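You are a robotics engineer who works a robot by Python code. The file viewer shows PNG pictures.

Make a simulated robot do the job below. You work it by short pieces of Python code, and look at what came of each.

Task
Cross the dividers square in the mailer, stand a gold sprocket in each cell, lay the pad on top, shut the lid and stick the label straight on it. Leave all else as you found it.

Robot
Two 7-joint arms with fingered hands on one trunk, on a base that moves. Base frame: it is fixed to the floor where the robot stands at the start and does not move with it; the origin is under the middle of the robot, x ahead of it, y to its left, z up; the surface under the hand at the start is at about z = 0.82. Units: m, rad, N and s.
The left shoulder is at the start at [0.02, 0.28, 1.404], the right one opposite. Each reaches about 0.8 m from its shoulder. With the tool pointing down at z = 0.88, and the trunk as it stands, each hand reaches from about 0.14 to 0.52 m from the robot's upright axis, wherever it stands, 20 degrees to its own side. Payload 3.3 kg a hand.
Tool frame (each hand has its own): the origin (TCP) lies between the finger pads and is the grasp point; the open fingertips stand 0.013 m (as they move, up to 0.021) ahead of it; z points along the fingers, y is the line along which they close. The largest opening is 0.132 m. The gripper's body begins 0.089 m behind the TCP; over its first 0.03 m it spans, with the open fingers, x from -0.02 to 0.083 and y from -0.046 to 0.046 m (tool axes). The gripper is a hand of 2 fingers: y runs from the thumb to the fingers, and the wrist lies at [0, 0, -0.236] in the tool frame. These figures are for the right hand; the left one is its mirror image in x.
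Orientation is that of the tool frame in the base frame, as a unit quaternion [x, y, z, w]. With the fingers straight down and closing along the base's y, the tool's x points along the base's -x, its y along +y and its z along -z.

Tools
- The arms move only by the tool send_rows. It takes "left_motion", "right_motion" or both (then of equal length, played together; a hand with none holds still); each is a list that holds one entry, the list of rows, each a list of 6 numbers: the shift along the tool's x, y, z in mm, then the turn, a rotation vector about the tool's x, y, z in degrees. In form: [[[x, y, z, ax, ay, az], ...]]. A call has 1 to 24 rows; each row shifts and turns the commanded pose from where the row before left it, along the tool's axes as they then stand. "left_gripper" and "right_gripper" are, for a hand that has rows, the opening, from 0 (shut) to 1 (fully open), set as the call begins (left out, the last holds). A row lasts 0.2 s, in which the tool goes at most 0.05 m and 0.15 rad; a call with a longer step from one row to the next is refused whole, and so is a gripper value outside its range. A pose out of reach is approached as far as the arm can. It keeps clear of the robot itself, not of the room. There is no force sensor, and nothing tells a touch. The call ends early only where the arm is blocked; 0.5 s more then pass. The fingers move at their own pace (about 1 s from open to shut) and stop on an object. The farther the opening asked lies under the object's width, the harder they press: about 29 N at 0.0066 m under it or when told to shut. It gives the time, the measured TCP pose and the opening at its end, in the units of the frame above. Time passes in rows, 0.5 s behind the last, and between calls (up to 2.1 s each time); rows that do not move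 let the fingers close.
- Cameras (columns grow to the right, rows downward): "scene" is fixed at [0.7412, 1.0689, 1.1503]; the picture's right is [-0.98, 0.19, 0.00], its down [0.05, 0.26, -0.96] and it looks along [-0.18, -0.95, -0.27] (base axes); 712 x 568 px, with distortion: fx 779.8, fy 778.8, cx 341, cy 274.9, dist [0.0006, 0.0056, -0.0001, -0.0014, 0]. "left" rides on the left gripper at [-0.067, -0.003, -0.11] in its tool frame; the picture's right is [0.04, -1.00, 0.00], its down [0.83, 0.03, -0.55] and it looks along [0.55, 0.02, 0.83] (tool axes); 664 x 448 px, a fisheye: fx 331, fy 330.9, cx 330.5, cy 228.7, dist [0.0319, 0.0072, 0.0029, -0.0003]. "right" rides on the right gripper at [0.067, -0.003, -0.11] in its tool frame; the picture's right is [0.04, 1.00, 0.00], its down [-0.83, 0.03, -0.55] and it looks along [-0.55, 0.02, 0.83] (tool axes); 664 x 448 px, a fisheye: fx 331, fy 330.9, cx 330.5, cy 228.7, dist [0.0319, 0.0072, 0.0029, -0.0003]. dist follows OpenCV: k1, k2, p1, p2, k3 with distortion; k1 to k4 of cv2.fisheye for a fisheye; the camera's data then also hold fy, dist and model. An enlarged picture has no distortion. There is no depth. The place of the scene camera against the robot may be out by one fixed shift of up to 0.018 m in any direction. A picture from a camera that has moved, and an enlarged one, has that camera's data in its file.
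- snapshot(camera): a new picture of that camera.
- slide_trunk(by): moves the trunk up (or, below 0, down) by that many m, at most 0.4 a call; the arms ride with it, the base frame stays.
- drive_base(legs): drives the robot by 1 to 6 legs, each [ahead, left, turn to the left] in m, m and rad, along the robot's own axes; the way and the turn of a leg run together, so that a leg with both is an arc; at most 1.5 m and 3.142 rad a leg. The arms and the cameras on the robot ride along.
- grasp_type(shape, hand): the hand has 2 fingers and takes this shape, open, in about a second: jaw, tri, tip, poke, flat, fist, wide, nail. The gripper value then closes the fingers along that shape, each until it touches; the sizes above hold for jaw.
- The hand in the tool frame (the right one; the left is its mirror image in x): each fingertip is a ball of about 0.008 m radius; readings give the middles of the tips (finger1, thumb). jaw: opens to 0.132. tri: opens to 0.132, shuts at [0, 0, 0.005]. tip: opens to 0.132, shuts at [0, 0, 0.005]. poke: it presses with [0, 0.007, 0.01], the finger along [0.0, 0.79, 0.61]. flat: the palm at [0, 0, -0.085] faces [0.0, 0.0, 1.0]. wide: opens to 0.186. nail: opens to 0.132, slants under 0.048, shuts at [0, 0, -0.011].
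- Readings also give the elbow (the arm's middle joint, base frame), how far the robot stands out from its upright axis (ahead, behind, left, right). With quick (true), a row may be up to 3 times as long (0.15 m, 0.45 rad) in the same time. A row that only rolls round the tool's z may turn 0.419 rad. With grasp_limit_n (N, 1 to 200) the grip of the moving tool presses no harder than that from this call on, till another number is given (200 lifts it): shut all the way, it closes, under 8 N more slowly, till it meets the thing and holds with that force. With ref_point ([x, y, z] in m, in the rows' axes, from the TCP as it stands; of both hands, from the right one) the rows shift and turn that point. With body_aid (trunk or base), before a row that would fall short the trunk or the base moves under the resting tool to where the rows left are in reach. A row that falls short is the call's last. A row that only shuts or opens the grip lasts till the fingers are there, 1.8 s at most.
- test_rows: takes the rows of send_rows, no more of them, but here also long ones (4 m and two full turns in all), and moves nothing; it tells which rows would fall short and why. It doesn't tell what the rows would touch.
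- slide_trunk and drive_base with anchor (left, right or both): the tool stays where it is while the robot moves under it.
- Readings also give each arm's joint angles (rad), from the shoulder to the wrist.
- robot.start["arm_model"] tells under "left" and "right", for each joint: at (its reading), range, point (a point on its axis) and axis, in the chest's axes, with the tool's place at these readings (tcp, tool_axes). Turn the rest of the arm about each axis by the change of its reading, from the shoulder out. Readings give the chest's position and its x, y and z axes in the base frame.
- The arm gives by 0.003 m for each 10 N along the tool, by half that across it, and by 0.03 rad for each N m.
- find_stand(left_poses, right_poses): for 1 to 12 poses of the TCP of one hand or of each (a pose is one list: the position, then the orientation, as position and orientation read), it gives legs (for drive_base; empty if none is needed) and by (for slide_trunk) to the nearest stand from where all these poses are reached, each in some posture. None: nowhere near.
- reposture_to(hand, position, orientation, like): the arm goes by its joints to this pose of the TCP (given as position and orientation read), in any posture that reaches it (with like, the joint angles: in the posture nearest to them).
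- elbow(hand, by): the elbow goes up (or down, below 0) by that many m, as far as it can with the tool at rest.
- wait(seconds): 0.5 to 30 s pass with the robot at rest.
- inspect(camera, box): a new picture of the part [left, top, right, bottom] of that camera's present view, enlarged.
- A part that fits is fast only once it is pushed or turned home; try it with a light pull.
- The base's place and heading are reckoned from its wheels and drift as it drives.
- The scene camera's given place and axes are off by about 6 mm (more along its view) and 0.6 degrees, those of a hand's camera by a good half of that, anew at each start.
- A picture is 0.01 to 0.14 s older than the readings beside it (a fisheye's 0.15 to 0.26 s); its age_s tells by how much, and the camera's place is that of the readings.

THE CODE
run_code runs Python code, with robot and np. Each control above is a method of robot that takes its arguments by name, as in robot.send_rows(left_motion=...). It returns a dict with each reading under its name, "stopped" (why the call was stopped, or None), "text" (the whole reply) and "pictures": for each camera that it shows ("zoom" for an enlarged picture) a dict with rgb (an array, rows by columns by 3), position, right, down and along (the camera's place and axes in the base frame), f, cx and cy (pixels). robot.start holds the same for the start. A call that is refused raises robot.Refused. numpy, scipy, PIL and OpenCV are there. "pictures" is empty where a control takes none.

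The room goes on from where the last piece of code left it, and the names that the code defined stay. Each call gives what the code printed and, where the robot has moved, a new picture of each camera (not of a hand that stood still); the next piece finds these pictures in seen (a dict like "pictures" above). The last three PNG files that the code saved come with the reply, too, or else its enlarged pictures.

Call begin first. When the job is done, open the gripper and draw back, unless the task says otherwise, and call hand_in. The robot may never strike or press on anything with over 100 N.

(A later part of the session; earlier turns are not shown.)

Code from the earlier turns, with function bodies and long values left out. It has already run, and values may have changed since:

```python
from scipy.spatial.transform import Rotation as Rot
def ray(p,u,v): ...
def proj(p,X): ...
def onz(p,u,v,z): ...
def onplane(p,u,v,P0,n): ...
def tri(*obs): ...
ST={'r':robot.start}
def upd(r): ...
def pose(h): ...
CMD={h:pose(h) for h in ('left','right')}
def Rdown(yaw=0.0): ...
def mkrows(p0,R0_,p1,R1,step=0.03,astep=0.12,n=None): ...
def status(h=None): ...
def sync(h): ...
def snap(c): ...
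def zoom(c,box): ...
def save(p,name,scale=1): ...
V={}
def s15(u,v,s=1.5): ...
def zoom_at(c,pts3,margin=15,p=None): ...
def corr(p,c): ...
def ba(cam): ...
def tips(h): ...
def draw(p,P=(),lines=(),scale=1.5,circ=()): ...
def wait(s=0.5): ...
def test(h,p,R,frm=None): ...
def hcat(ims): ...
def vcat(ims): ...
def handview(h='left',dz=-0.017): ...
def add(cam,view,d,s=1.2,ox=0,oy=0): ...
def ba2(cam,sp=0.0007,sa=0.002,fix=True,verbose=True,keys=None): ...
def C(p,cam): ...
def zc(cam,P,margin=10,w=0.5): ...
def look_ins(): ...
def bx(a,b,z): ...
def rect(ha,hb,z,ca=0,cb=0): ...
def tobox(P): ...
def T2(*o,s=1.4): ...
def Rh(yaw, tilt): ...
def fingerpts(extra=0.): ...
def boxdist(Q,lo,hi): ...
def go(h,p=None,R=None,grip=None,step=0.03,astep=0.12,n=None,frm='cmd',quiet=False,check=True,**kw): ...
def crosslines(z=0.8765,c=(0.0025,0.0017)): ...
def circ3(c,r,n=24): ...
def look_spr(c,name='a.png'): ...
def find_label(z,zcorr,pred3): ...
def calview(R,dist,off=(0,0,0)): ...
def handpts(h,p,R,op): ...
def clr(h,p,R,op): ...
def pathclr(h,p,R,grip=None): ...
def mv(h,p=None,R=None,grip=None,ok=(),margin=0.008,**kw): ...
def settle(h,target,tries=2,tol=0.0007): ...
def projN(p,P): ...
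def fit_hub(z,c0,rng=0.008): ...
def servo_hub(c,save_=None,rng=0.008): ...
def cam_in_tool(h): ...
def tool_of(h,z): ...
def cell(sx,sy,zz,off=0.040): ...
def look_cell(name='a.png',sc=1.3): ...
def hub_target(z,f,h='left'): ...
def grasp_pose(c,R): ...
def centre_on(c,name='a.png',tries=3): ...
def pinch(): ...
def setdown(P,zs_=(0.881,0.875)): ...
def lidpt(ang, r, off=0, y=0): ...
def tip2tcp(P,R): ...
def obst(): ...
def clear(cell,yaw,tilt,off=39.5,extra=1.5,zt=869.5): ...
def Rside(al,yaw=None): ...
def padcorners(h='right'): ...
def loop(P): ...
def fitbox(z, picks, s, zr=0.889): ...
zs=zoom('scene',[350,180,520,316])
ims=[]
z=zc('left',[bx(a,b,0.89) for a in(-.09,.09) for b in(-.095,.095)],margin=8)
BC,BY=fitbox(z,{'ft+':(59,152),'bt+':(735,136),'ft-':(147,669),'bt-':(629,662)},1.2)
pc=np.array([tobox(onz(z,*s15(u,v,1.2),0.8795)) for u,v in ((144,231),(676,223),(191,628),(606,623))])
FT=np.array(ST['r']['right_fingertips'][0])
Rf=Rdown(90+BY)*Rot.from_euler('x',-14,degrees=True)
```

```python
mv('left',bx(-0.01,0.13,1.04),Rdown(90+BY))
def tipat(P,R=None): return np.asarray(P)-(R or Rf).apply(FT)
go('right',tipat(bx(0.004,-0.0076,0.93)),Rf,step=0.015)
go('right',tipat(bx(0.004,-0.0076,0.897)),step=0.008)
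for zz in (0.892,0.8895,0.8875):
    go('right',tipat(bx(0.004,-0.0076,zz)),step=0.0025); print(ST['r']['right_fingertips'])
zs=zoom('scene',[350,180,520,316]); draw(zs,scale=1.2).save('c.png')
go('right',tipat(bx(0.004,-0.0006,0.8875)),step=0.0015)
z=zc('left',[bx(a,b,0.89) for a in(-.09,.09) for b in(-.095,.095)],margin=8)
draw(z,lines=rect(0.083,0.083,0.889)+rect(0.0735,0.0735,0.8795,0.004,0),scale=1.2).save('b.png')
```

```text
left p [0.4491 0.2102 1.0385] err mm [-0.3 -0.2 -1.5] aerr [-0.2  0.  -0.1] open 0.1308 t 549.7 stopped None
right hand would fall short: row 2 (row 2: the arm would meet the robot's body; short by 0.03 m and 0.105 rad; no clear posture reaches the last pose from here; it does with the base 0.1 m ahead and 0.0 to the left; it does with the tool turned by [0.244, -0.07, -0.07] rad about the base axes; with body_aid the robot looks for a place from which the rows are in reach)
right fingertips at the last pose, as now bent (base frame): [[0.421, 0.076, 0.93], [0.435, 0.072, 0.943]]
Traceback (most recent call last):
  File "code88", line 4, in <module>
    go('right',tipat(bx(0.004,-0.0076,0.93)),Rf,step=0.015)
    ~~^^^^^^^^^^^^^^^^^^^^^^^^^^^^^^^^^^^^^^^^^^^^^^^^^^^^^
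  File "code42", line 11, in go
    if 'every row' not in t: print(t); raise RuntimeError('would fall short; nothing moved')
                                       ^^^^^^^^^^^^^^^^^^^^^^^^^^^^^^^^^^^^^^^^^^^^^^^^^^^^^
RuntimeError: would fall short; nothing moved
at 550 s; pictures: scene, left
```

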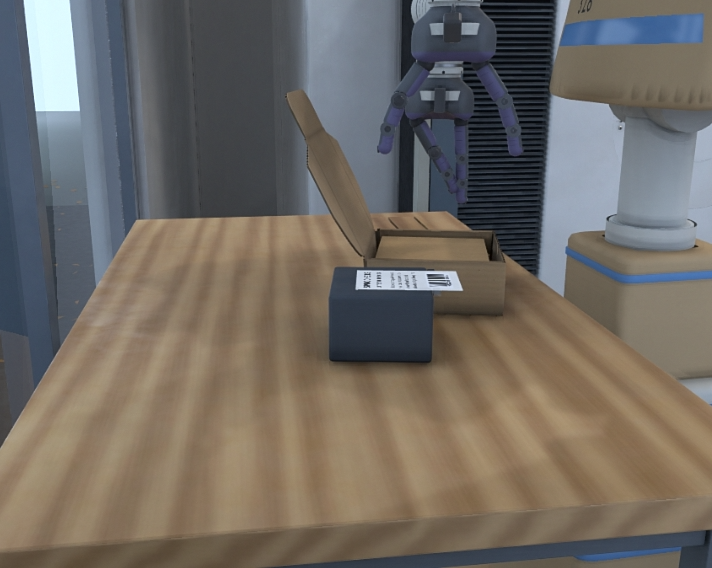

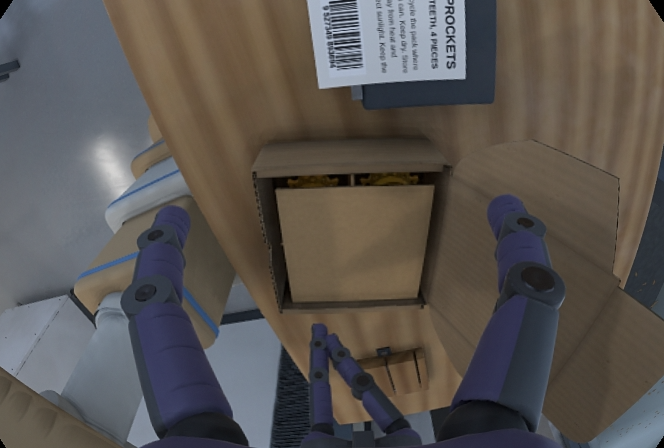

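```python
Rf=Rdown(BY)*Rot.from_euler('x',-16,degrees=True)
print(Rf.apply([0,1,0]),Rf.apply([0,0,1]))
go('right',bx(0,-0.06,0.96),Rdown(BY),astep=0.14)
go('right',tipat(bx(0.004,-0.0076,0.93)),Rf,step=0.015)
go('right',tipat(bx(0.004,-0.0076,0.897)),step=0.008)
for zz in (0.892,0.8895,0.8875):
    go('right',tipat(bx(0.004,-0.0076,zz)),step=0.0025); print(ST['r']['right_fingertips'])
zs=zoom('scene',[350,180,520,316]); draw(zs,scale=1.2).save('c.png')
go('right',tipat(bx(0.004,-0.0006,0.8875)),step=0.0015)
z=zc('left',[bx(a,b,0.89) for a in(-.09,.09) for b in(-.095,.095)],margin=8)
draw(z,lines=rect(0.083,0.083,0.889)+rect(0.0735,0.0735,0.8795,0.004,0),scale=1.2).save('b.png')
```

```text
[0.2862 0.9177 0.2756] [ 0.0821  0.2631 -0.9613]
right p [0.4028 0.027  0.9602] err mm [0.5 1.  0.2] aerr [-0.1  0.  -0. ] open 0.0001 t 552.6 stopped None
right p [0.412  0.04   0.9378] err mm [1.1 0.8 1.3] aerr [ 0.1 -0.1  0. ] open 0.0001 t 553.8 stopped None
right p [0.412  0.0408 0.9037] err mm [1.1 1.6 0.2] aerr [ 0.   0.  -0.1] open 0.0001 t 555.4 stopped None
right p [0.4116 0.0402 0.8988] err mm [0.7 1.  0.3] aerr [ 0.   0.  -0.1] open 0.0001 t 556.4 stopped None
[[0.0001, 0.0348, 0.0153], [0.0001, 0.0249, 0.0008]]
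right p [0.4118 0.0401 0.8962] err mm [0.9 0.9 0.2] aerr [ 0.   0.  -0.1] open 0.0001 t 557.2 stopped None
[[0.0001, 0.0348, 0.0153], [0.0001, 0.0249, 0.0008]]
right p [0.4118 0.0394 0.8946] err mm [0.9 0.2 0.6] aerr [ 0.   0.  -0.1] open 0.0001 t 557.6 stopped None
[[0.0001, 0.0348, 0.0153], [0.0001, 0.0249, 0.0008]]
right p [0.4126 0.0451 0.8944] err mm [-0.3 -0.8  0.4] aerr [ 0.1  0.1 -0.1] open 0.0001 t 558.8 stopped None
at 559 s; pictures: scene, right, c.png, b.png
```

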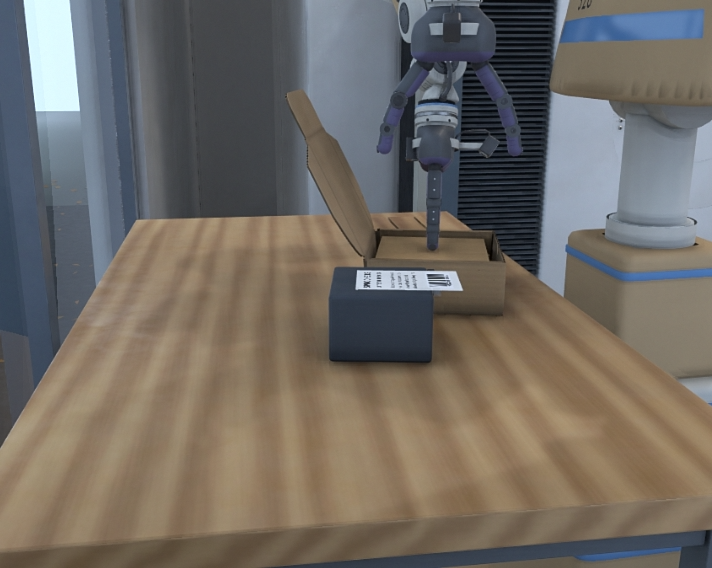

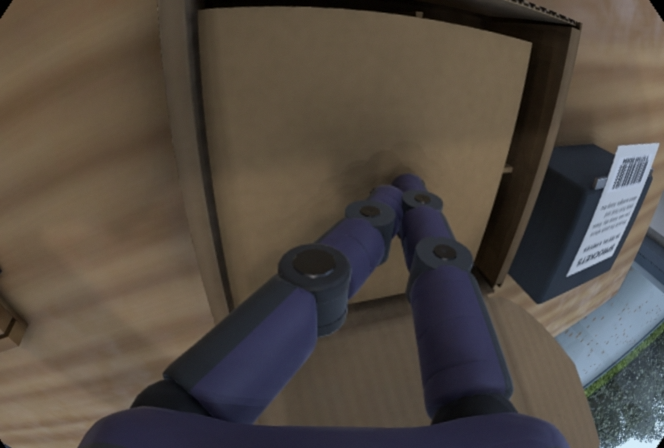

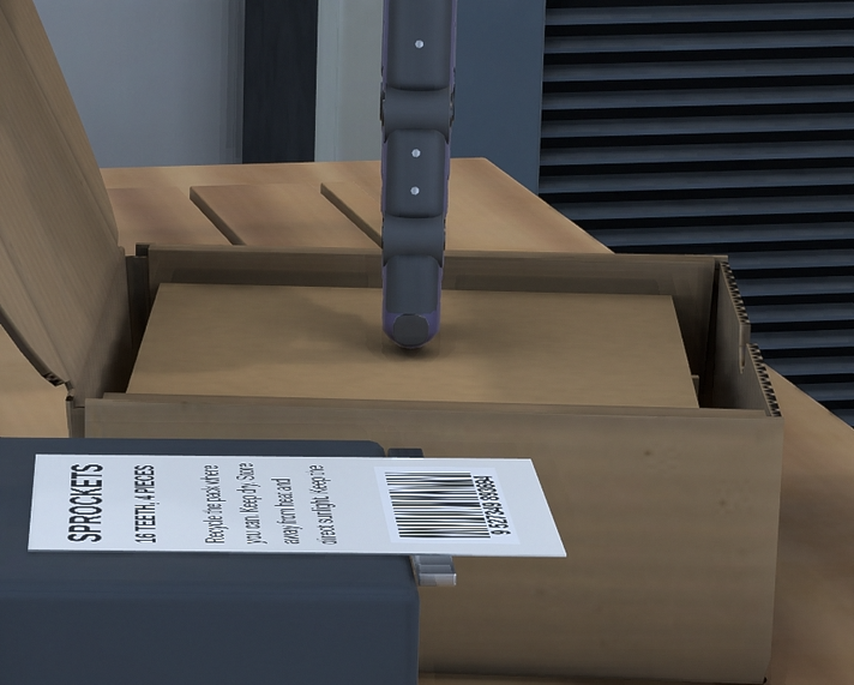

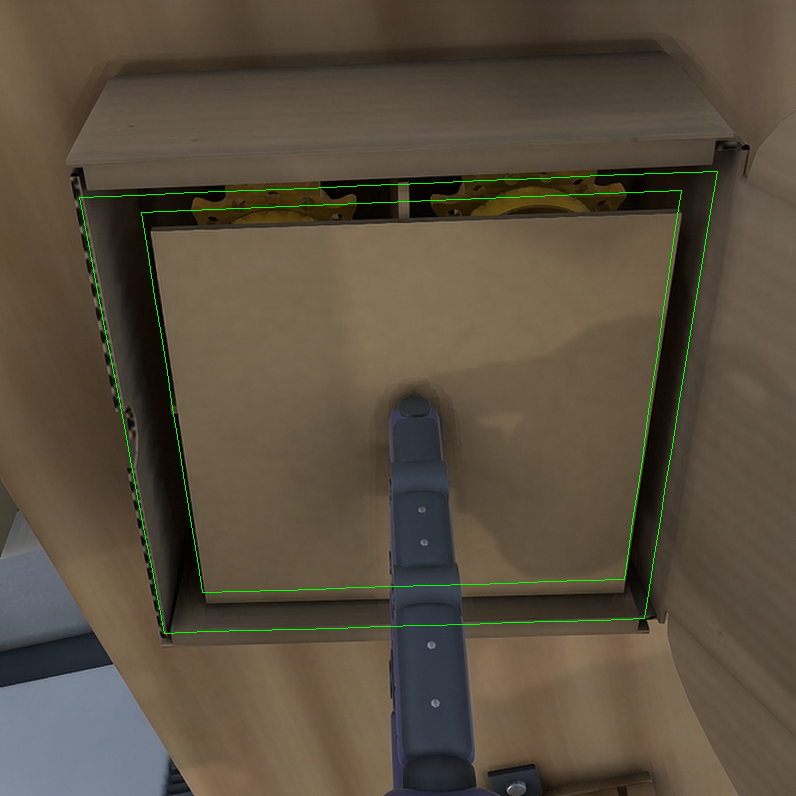

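```python
FT=np.array(ST['r']['right_fingertips'][0])
go('right',tipat(bx(0.004,-0.0076,0.892)),step=0.004,quiet=True)
for zz in (0.8875,0.886):
    go('right',tipat(bx(0.004,-0.0076,zz)),step=0.0025); print(ST['r']['right_fingertips'])
go('right',tipat(bx(0.004,-0.0016,0.886)),step=0.0015); print(ST['r']['right_fingertips'])
z=zc('left',[bx(a,b,0.89) for a in(-.09,.09) for b in(-.095,.095)],margin=8)
draw(z,lines=rect(0.083,0.083,0.889)+rect(0.0735,0.0735,0.8795,0.004,0),scale=1.2).save('b.png')
```

```text
right p [0.4107 0.0391 0.8928] err mm [0.1 0.2 0.2] aerr [ 0.   0.  -0.1] open 0.0001 t 561.0 stopped None
[[0.0001, 0.0348, 0.0153], [0.0001, 0.0249, 0.0008]]
right p [0.4119 0.0396 0.892 ] err mm [1.3 0.7 0.9] aerr [ 0.1 -0.1 -0.1] open 0.0001 t 561.5 stopped None
[[0.0001, 0.0348, 0.0153], [0.0001, 0.0249, 0.0008]]
right p [0.4125 0.0458 0.8922] err mm [0.1 1.2 1.1] aerr [ 0.1 -0.1 -0.1] open 0.0001 t 562.9 stopped None
[[0.0001, 0.0348, 0.0153], [0.0001, 0.0249, 0.0008]]
at 563 s; pictures: scene, b.png
```

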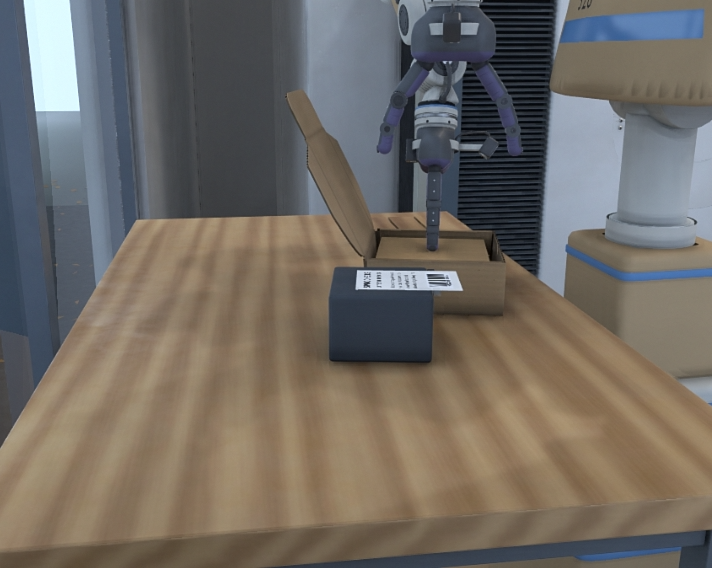

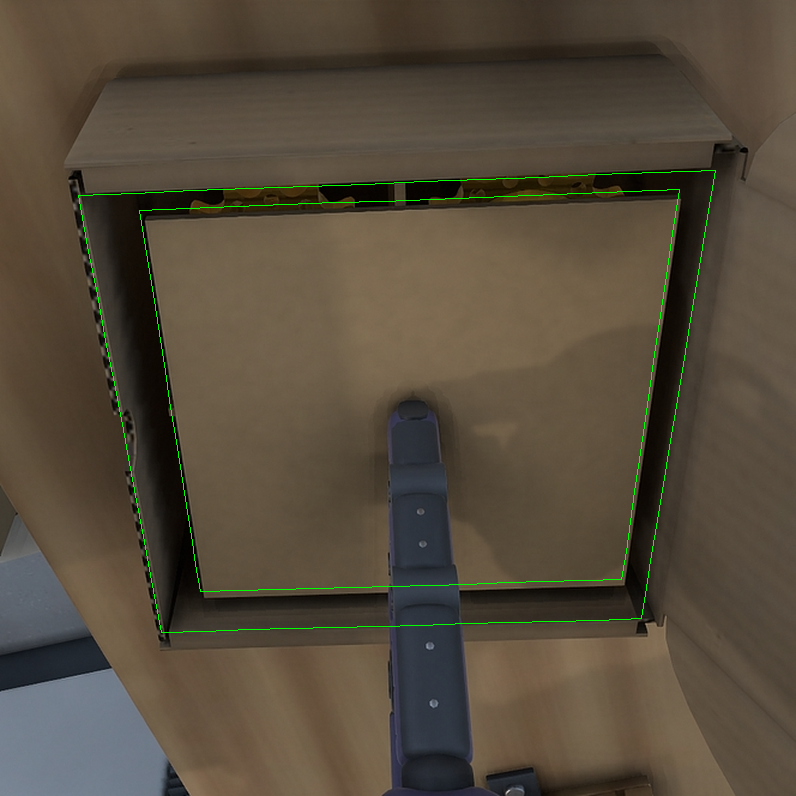

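```python
go('right',tipat(bx(0.004,0.0014,0.886)),step=0.001)
go('right',tipat(bx(0.004,0.0014,0.90)),step=0.005)
go('right',tipat(bx(-0.02,-0.13,0.96)),step=0.03)
mv('left',bx(-0.0,0.03,1.02),Rdown(90+BY))
z=zc('left',[bx(a,b,0.89) for a in(-.09,.09) for b in(-.095,.095)],margin=8); V['pad1']=z
draw(z,scale=1.4).save('b.png')
```

```text
right p [0.4129 0.047  0.8929] err mm [-0.4 -0.4  1.8] aerr [ 0.1 -0.1 -0.1] open 0.0001 t 564.2 stopped None
right p [0.4141 0.0484 0.9052] err mm [0.8 1.  0.1] aerr [-0.1 -0.1 -0.1] open 0.0001 t 565.3 stopped None
right p [ 0.3524 -0.0708  0.9642] err mm [ 1.1  0.  -0.9] aerr [ 0.2 -0.  -0.1] open 0.0001 t 566.9 stopped None
left p [0.4285 0.1114 1.0175] err mm [-0.6 -0.5 -2.5] aerr [ 0.2  0.1 -0.2] open 0.1308 t 568.3 stopped None
at 569 s; pictures: scene, right, left, b.png
```

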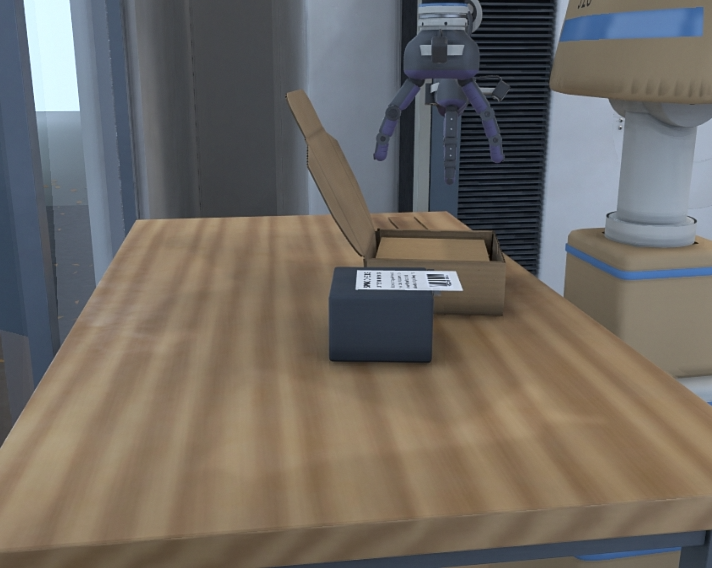

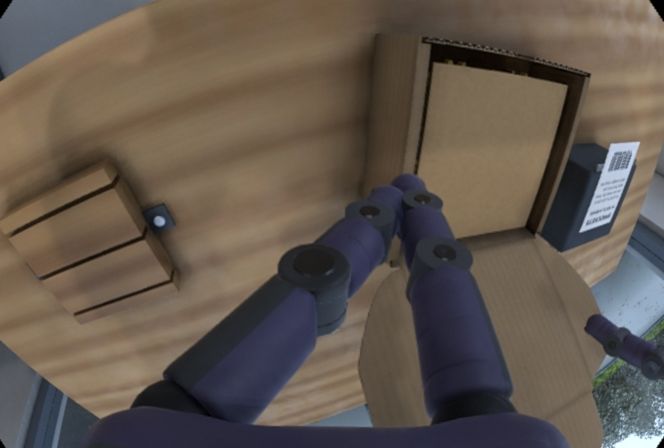

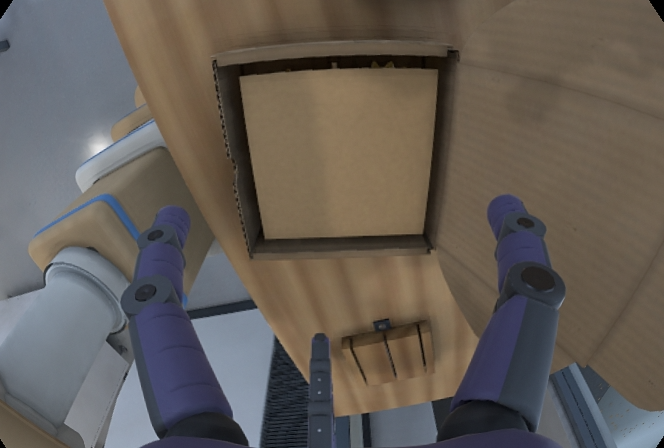

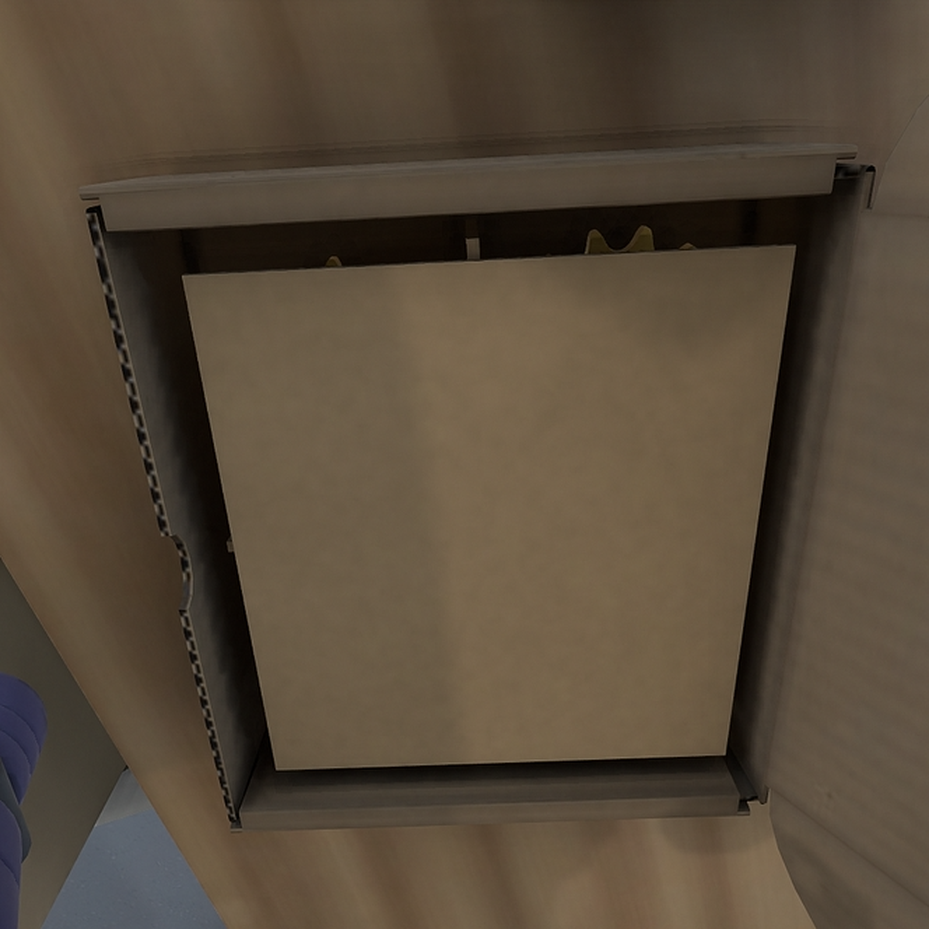

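```python
BC,BY=fitbox(z,{'ft+':(80,187),'bt+':(857,147),'ft-':(229,832),'bt-':(750,814)},1.4)
pc=np.array([tobox(onz(z,*s15(u,v,1.4),0.8795)) for u,v in ((182,275),(795,245),(275,770),(726,755))]); print(pc,pc.mean(0))
print('A+',tobox(onz(z,*s15(473,238,1.4),0.8765)),'Bfront',tobox(onz(z,*s15(227,546,1.4),0.8765)),'tooth',tobox(onz(z,*s15(643,227,1.4),0.857)))
print('inner+',[tobox(onz(z,*s15(u,v,1.4),0.888)) for u,v in ((107,231),(832,193),(241,812),(737,796))])
lp=[lidpt(116,r,0,y) for r,y in ((0,0.14),(0,-0.14),(0.17,0.14),(0.17,-0.14),(0.24,0.08),(0.24,-0.08))]
mv('left',bx(-0.03,0.06,1.03),Rh(180+BY-10,30),astep=0.14)
V['lid1']=zc('left',lp,margin=5); draw(V['lid1'],scale=1.5).save('a.png')
mv('left',bx(0.0,0.17,1.03),Rh(180+BY-45,35),astep=0.14)
V['lid2']=zc('left',lp,margin=5); draw(V['lid2'],scale=1.5).save('b.png')
V['lid3']=zoom('scene',[270,80,400,290]); draw(V['lid3'],scale=1.5).save('c.png')
```

```text
box [0.4199 0.0832] -17.411087012247595 res mm [[-0.6, -0.2], [0.3, -0.4], [0.6, 0.4], [-0.2, 0.2]]
[[-0.0688  0.0725  0.8795]
 [ 0.0774  0.0724  0.8795]
 [-0.0694 -0.0743  0.8795]
 [ 0.0779 -0.0745  0.8795]] [ 0.0043 -0.001   0.8795]
A+ [0.0014 0.0769 0.8765] Bfront [-0.0716  0.0025  0.8765] tooth [0.045  0.0756 0.857 ]
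inner+ [array([-0.0816,  0.0831,  0.888 ]), array([0.0813, 0.0833, 0.888 ]), array([-0.0808, -0.0846,  0.888 ]), array([ 0.0807, -0.0848,  0.888 ])]
left p [0.4074 0.1488 1.0278] err mm [-1.8 -0.6 -2.2] aerr [ 0.1  0.  -0.1] open 0.1307 t 571.5 stopped None
left p [0.47   0.2443 1.0294] err mm [-0.7 -1.1 -0.6] aerr [ 0.1 -0.   0. ] open 0.1307 t 574.0 stopped None
at 575 s; pictures: scene, left, a.png, b.png, c.png
```

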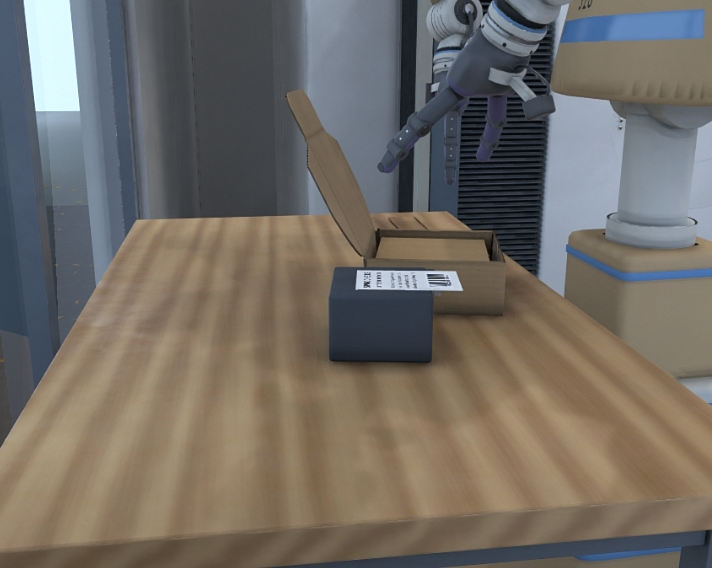

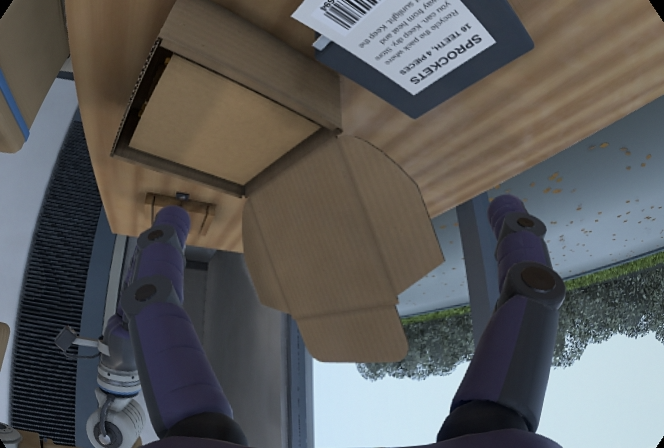

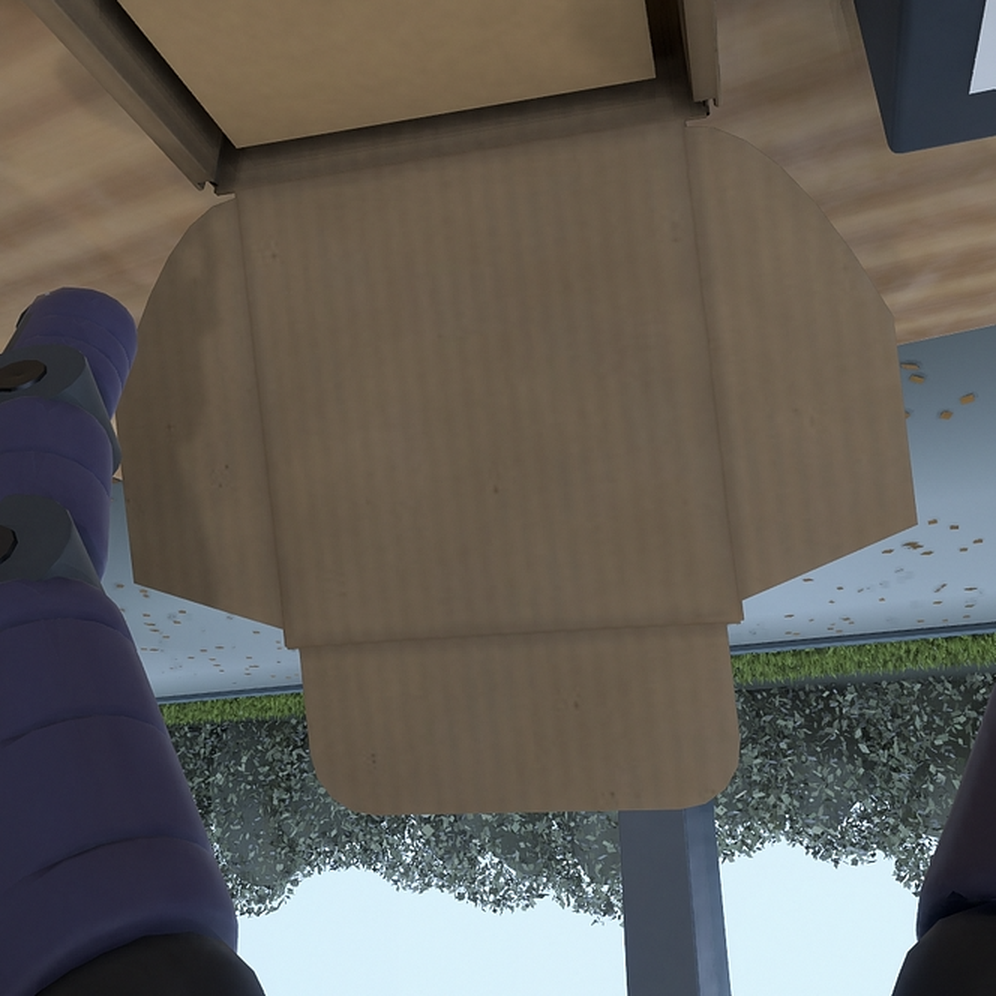

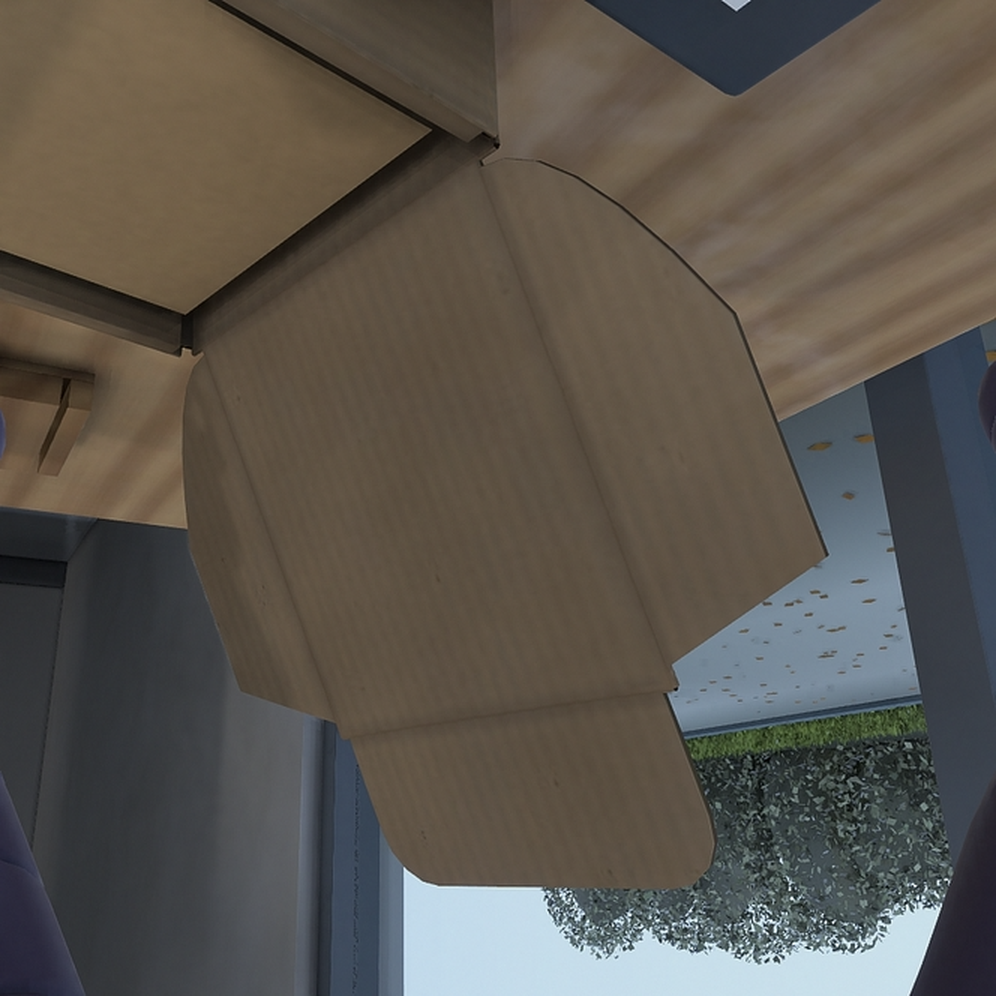

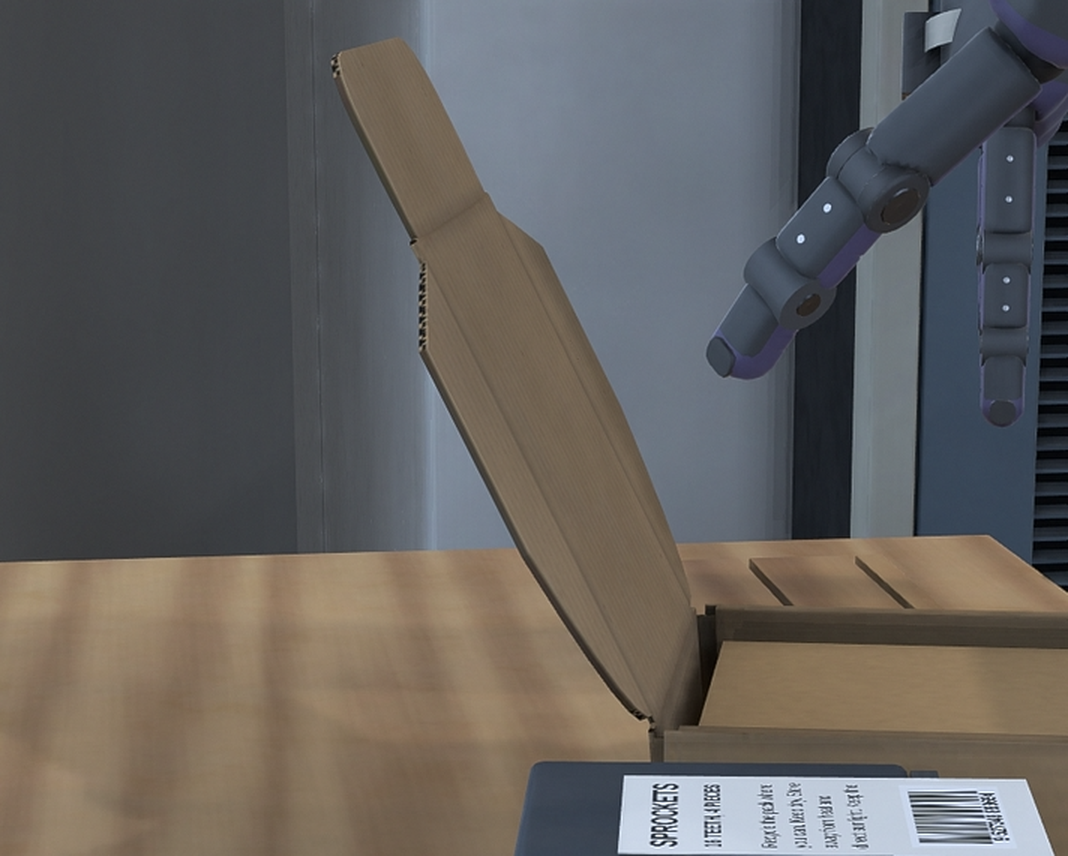

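```python
def tolid(P,ang):
    q=tobox(P); a=np.radians(ang); u=np.array([-np.cos(a),np.sin(a)]); n=np.array([-np.sin(a),-np.cos(a)]); d=q[[0,2]]-[0.0855,0.892]
    return np.array([d@u,q[1],d@n])
LP={}
for k,(a,b) in {'w+top':((918,524),(826,556)),'w+low':((893,315),(735,316)),'w+ctop':((742,600),(672,664)),'lid+':((742,623),(677,690)),'w+cbot':((686,125),(482,165)),
 'w-top':((135,583),(241,691)),'w-ctop':((283,628),(338,724)),'lid-':((285,648),(342,739)),'w-cbot':((235,199),(203,353)),'tip+':((690,809),(675,888)),'tip-':((362,813),(440,885)),'root+':((727,624),(663,692)),'root-':((299,648),(353,738)),'dot':((496,490),(438,579)),'dot2':((576,705),(556,783))}.items():
    P,e=T2(('lid1',*a),('lid2',*b),s=1.5); LP[k]=P; print(k,tobox(P),'lid frame (r,y,n)',np.round(tolid(P,116)*1000,1),e)
for u,v in ((738,138),(776,162),(813,200),(856,262)): print(np.round(tolid(onplane(V['lid1'],*s15(u,v),LP['w+low'],np.cross(LP['w+top']-LP['w+cbot'],LP['w+ctop']-LP['w+cbot'])),116)*1000,1))
```

```text
w+top [0.1513 0.138  1.0118] lid frame (r,y,n) [136.5 138.   -6.6] [0.0003, 0.0003]
w+low [0.1231 0.1379 0.9528] lid frame (r,y,n) [ 71.1 137.9  -7.1] [0.0009, 0.0009]
w+ctop [0.161  0.0815 1.0299] lid frame (r,y,n) [157.1  81.5  -7.4] [0.0003, 0.0003]
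lid+ [0.1633 0.0806 1.0369] lid frame (r,y,n) [164.4  80.6  -6.4] [0.0005, 0.0005]
w+cbot [0.0912 0.081  0.8905] lid frame (r,y,n) [ 1.2 81.  -5.8] [0.0003, 0.0003]
w-top [ 0.1495 -0.1351  1.0125] lid frame (r,y,n) [ 136.4 -135.1   -4.7] [0.0004, 0.0004]
w-ctop [ 0.161  -0.0801  1.0304] lid frame (r,y,n) [157.5 -80.1  -7.2] [0.001, 0.001]
lid- [ 0.1627 -0.0795  1.0366] lid frame (r,y,n) [163.8 -79.5  -6. ] [0.0005, 0.0005]
w-cbot [ 0.0906 -0.0793  0.8914] lid frame (r,y,n) [  1.6 -79.3  -4.8] [0.0004, 0.0004]
tip+ [0.1854 0.0574 1.0906] lid frame (r,y,n) [222.3  57.4  -2.7] [0.0004, 0.0004]
tip- [ 0.1962 -0.0602  1.0904] lid frame (r,y,n) [226.8 -60.2 -12.5] [0.001, 0.001]
root+ [0.1631 0.0758 1.0369] lid frame (r,y,n) [164.3  75.8  -6.2] [0.0004, 0.0004]
root- [ 0.1649 -0.0752  1.0365] lid frame (r,y,n) [164.7 -75.2  -8. ] [0.0005, 0.0005]
dot [0.14   0.0042 0.9925] lid frame (r,y,n) [114.2   4.2  -4.9] [0.0004, 0.0004]
dot2 [0.1729 0.0233 1.0589] lid frame (r,y,n) [188.3  23.3  -5.4] [0.0005, 0.0005]
[ 7.4 97.1 -6.9]
[ 17.  108.   -6.9]
[ 30.7 118.   -6.9]
[ 52.1 128.8  -7. ]
at 575 s; pictures: none, as the robot has not moved
```

```python
HX,HZ=0.087,0.890
def L(ang,r,y=0,n=0):
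    a=np.radians(ang); u=np.array([-np.cos(a),np.sin(a)]); m=np.array([-np.sin(a),-np.cos(a)])
    q=np.array([HX,HZ])+u*r+m*(n-0.003); return bx(q[0],y,q[1])
def wingtip(ang,side,phi,r=0.11,Rw=0.043,off=0.012):
    f=np.radians(phi); return L(ang,r,side*(0.0803+Rw*np.cos(f)+off*np.sin(f)),Rw*np.sin(f)-off*np.cos(f))
def flaptip(ang,phi,y=0,Rw=0.047,off=0.012):
    f=np.radians(phi); return L(ang,0.164+Rw*np.cos(f)+off*np.sin(f),y,Rw*np.sin(f)-off*np.cos(f))
def rows_path(start,W,step=0.03,astep=0.12):
    rows=[]; p0,R0_=start
    for p,R in W: rows+=mkrows(p0,R0_,p,R,step,astep); p0,R0_=np.asarray(p,float),R
    return rows
def tpath(h,W):
    rows=rows_path(CMD[h],W,step=0.3,astep=1.0)
    t=robot.test_rows(**{h+'_motion':[rows]})['text']; print(h,len(rows),t.split('\n')[0]); return 'every row' in t
def path(h,W,step=0.01,astep=0.1,check=True,**kw):
    if check and not tpath(h,W): raise RuntimeError('would fall short')
    rows=rows_path(CMD[h],W,step,astep)
    for i in range(0,len(rows),24):
        r=upd(robot.send_rows(**{h+'_motion':[rows[i:i+24]]},**kw))
        if r['stopped'] or 'short' in r['text'] or 'out of reach' in r['text']:
            print(r['text']); sync(h); raise RuntimeError('short')
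    CMD[h]=(np.asarray(W[-1][0],float),W[-1][1]); status(h)
FTL=np.array([0,0.033,0.016])
def at(P,R,ft=FTL): return (np.asarray(P)-R.apply(ft),R)
def Rb(ax,deg): return Rot.from_rotvec(np.radians(deg)*Rot.from_euler('z',BY,degrees=True).apply(ax))
RpL=Rdown(180+BY)*Rot.from_euler('x',-28,degrees=True); RpR=Rdown(BY)*Rot.from_euler('x',-28,degrees=True)
print(RpL.apply([0,0,1]),RpR.apply([0,0,1]))
def RblkR(yaw,tilt): return Rb([0,0,1],yaw)*Rb([0,1,0],-tilt)*Rdown(BY)
def RblkL(yaw,tilt): return Rb([0,0,1],-yaw)*Rb([0,1,0],-tilt)*Rdown(180+BY)
print(RblkR(35,55).apply([0,0,1]),RblkL(15,55).apply([0,0,1]))
tpath('left',[at(L(116,0.11,0.17,-0.03),RpL),at(wingtip(116,1,0),RpL)]+[at(wingtip(95,1,f),RpL) for f in (0,45,90,110)])
tpath('left',[at(wingtip(95,1,f),RpL) for f in (0,45,90,110)])
tpath('right',[at(L(116,0.11,-0.17,-0.03),RpR),at(wingtip(116,-1,0),RpR)]+[at(wingtip(95,-1,f),RpR) for f in (0,45,90,110)])
for yw,t in ((35,45),(35,60),(45,60)): tpath('right',[at(L(95,0.10,-0.02,0.009),RblkR(yw,t))])
for yw,t in ((15,45),(15,60),(30,60)): tpath('left',[at(L(95,0.10,0.02,0.009),RblkL(yw,t))])
```

```text
[-0.1405 -0.448  -0.8829] [ 0.1405  0.448  -0.8829]
[ 0.7809  0.2475 -0.5736] [ 0.6915 -0.4391 -0.5736]
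left 6 left hand would fall short: row 1, 2 (row 1: joint 3 at its end (1 is at the shoulder); short by 0.023 m and 0.122 rad; another posture of the arm reaches the last pose; with body_aid the robot looks for a place from which the rows are in reach)
left 4 every row is in reach
right 6 every row is in reach
right 1 every row is in reach
right 2 every row is in reach
right 2 every row is in reach
left 1 every row is in reach
left 1 every row is in reach
left 1 every row is in reach
at 575 s; pictures: scene
```

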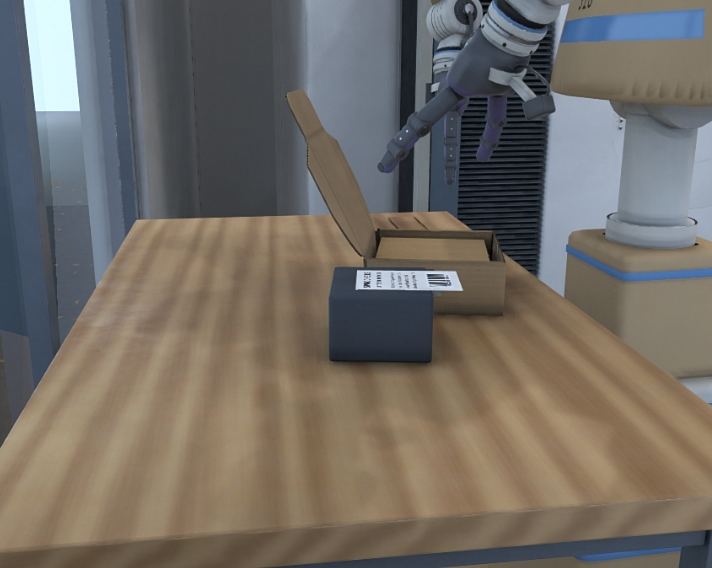

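```python
import inspect as _i
status()
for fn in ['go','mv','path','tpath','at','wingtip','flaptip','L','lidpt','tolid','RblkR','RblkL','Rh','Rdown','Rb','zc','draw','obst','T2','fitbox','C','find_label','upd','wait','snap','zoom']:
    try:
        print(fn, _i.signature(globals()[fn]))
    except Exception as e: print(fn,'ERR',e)
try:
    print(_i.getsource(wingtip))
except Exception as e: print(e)
print(type(RpL),type(RpR),FTL)
p=snap('scene'); pl=snap('left'); pr=snap('right')
save(p['rgb'],'a.png') if False else None
from PIL import Image
Image.fromarray(p['rgb']).save('a.png'); Image.fromarray(pl['rgb']).save('b.png'); Image.fromarray(pr['rgb']).save('c.png')
```

```text
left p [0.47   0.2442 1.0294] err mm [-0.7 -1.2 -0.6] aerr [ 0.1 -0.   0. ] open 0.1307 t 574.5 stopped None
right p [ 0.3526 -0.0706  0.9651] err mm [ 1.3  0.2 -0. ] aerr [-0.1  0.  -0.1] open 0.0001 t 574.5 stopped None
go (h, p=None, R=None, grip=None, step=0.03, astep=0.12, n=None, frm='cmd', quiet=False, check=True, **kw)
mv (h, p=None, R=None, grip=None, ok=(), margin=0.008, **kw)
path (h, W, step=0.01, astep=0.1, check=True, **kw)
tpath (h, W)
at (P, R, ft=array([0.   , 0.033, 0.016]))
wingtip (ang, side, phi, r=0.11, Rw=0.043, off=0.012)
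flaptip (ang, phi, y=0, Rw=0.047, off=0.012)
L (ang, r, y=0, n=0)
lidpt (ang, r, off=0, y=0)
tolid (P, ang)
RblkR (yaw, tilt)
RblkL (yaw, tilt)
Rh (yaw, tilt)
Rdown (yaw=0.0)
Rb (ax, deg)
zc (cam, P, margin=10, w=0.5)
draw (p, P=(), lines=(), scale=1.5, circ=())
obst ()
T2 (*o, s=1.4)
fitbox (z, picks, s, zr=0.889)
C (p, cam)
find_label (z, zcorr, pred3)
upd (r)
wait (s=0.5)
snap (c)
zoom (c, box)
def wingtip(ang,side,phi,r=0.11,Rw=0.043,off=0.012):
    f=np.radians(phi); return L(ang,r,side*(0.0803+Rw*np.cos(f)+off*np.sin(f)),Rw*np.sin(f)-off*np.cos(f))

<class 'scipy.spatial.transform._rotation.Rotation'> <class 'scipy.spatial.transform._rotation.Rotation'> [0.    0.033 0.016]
at 575 s; pictures: a.png, b.png, c.png
```

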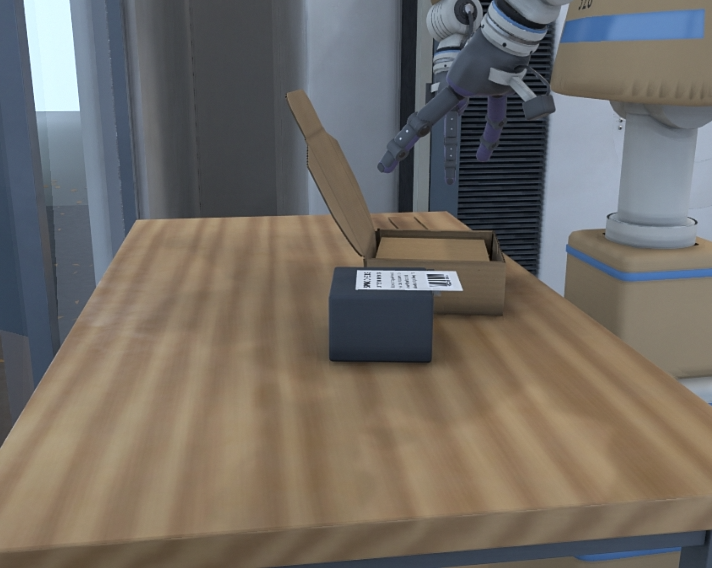

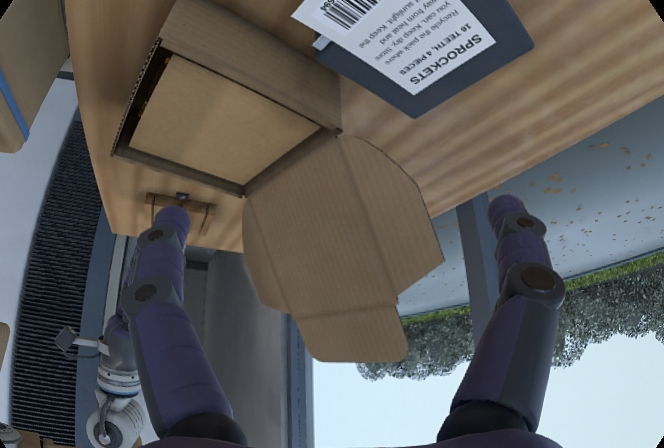

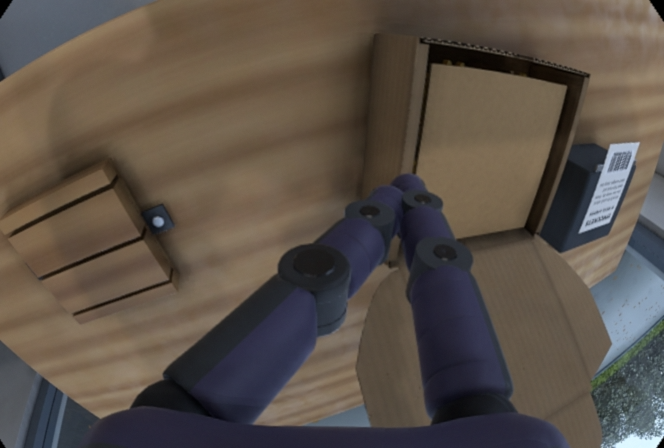

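```python
print(RpL.as_matrix().round(3),RpR.as_matrix().round(3))
```

```text
[[ 0.954 -0.264 -0.14 ]
 [-0.299 -0.842 -0.448]
 [-0.     0.469 -0.883]] [[-0.954  0.264  0.14 ]
 [ 0.299  0.842  0.448]
 [ 0.     0.469 -0.883]]
at 575 s; pictures: none, as the robot has not moved
```

```python
print(ST['r']['right_fingertips'], ST['r']['left_fingertips'])
W=[at(bx(0.0,-0.185,0.99),RpR), at(wingtip(116,-1,0,Rw=0.10,off=0.035),RpR), at(wingtip(116,-1,0,Rw=0.040,off=0.028),RpR)]
for p,R in W: print(tobox(p).round(3), tobox(p+R.apply(FTL)).round(3))
tpath('right',W)
path('right',W[:2],step=0.025)
wait(0.5)
```

```text
[[0.0001, 0.0348, 0.0153], [0.0001, 0.0249, 0.0008]] [[-0.0002, 0.0732, 0.0052], [-0.0003, -0.0743, 0.0036]]
[-0.    -0.222  0.989] [-0.    -0.185  0.99 ]
[ 0.169 -0.217  0.971] [ 0.169 -0.18   0.972]
[ 0.163 -0.157  0.974] [ 0.163 -0.12   0.975]
right 3 every row is in reach
right 2 every row is in reach
right p [ 0.5174 -0.173   0.9718] err mm [0.9 1.5 1. ] aerr [ 0.1 -0.1 -0.2] open 0.0001 t 577.7 stopped None
at 578 s; pictures: scene, right
```

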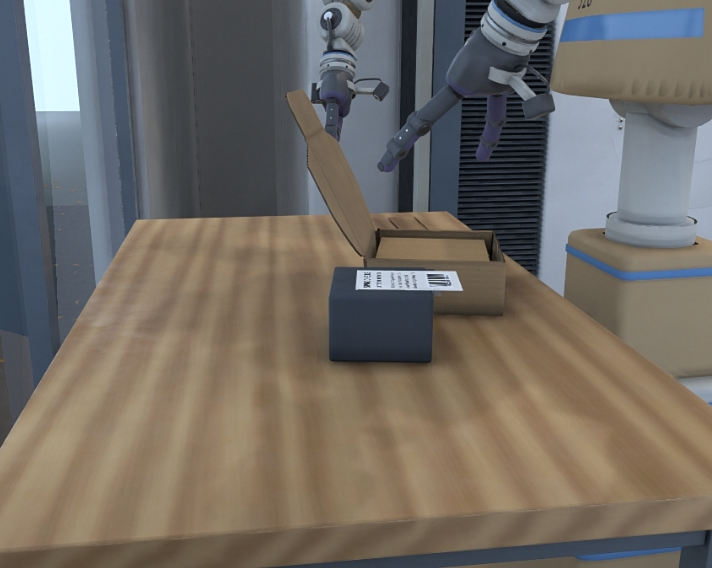

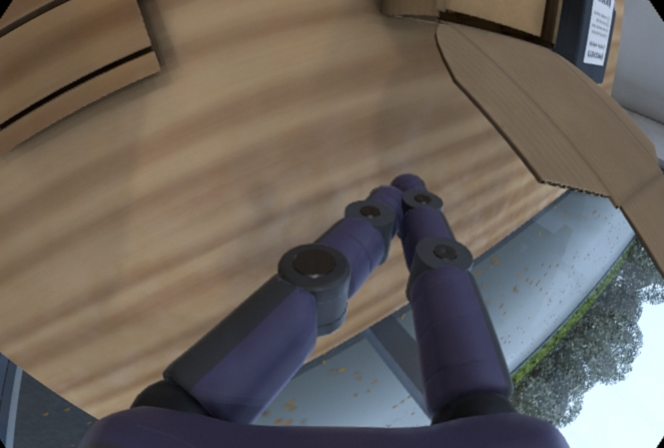

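```python
mv('left',bx(-0.04,0.15,1.03))
upd(robot.grasp_type(shape='flat',hand='left'))
print(ST['r']['left_fingertips'], ST['r']['left_opening'])
RBL=RblkL(25,50)
W=[at(L(72,0.10,0.04,0.04),RBL)]
print(tobox(W[0][0]),tobox(W[0][0]+RBL.apply(FTL)))
tpath('left',W)
```

```text
left p [0.4256 0.2382 1.0287] err mm [-1.  -0.  -1.3] aerr [ 0.2 -0.1  0.1] open 0.1307 t 579.1 stopped None
[[0.0005, 0.033, 0.0168], [0.0, 0.0226, 0.0026]] 0.0002
[0.0237 0.0751 0.984 ] [0.0209 0.04   0.9737]
left 1 every row is in reach
at 580 s; pictures: scene, left
```

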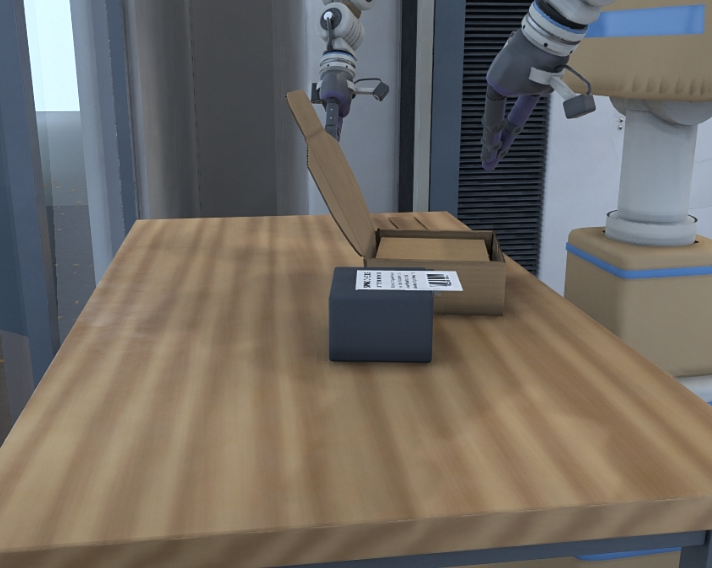

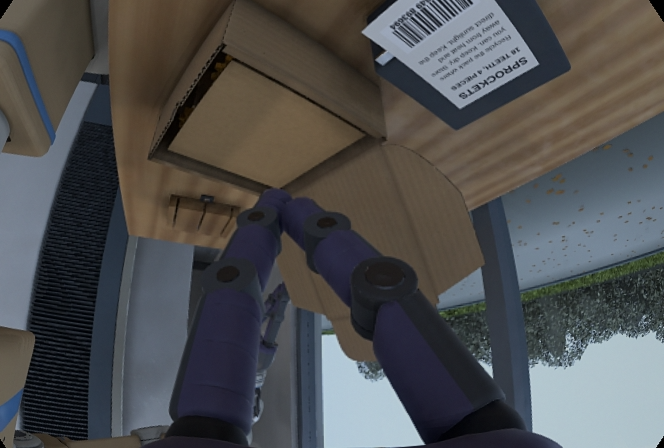

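```python
W=[at(wingtip(116,-1,0,Rw=0.035,off=0.028),RpR)]+[at(wingtip(a,-1,0,Rw=0.035),RpR) for a in (116,110,104,98,92,88)]
path('right',W,step=0.008)
wait(0.5)
z=zoom('scene',[230,50,540,330]); Image.fromarray(z['rgb']).save('a.png')
```

```text
right 7 every row is in reach
right p [ 0.468  -0.0905  0.9988] err mm [-0.   0.7 -0.3] aerr [-0.  -0.1 -0.1] open 0.0001 t 584.7 stopped None
at 585 s; pictures: scene, right, a.png
```

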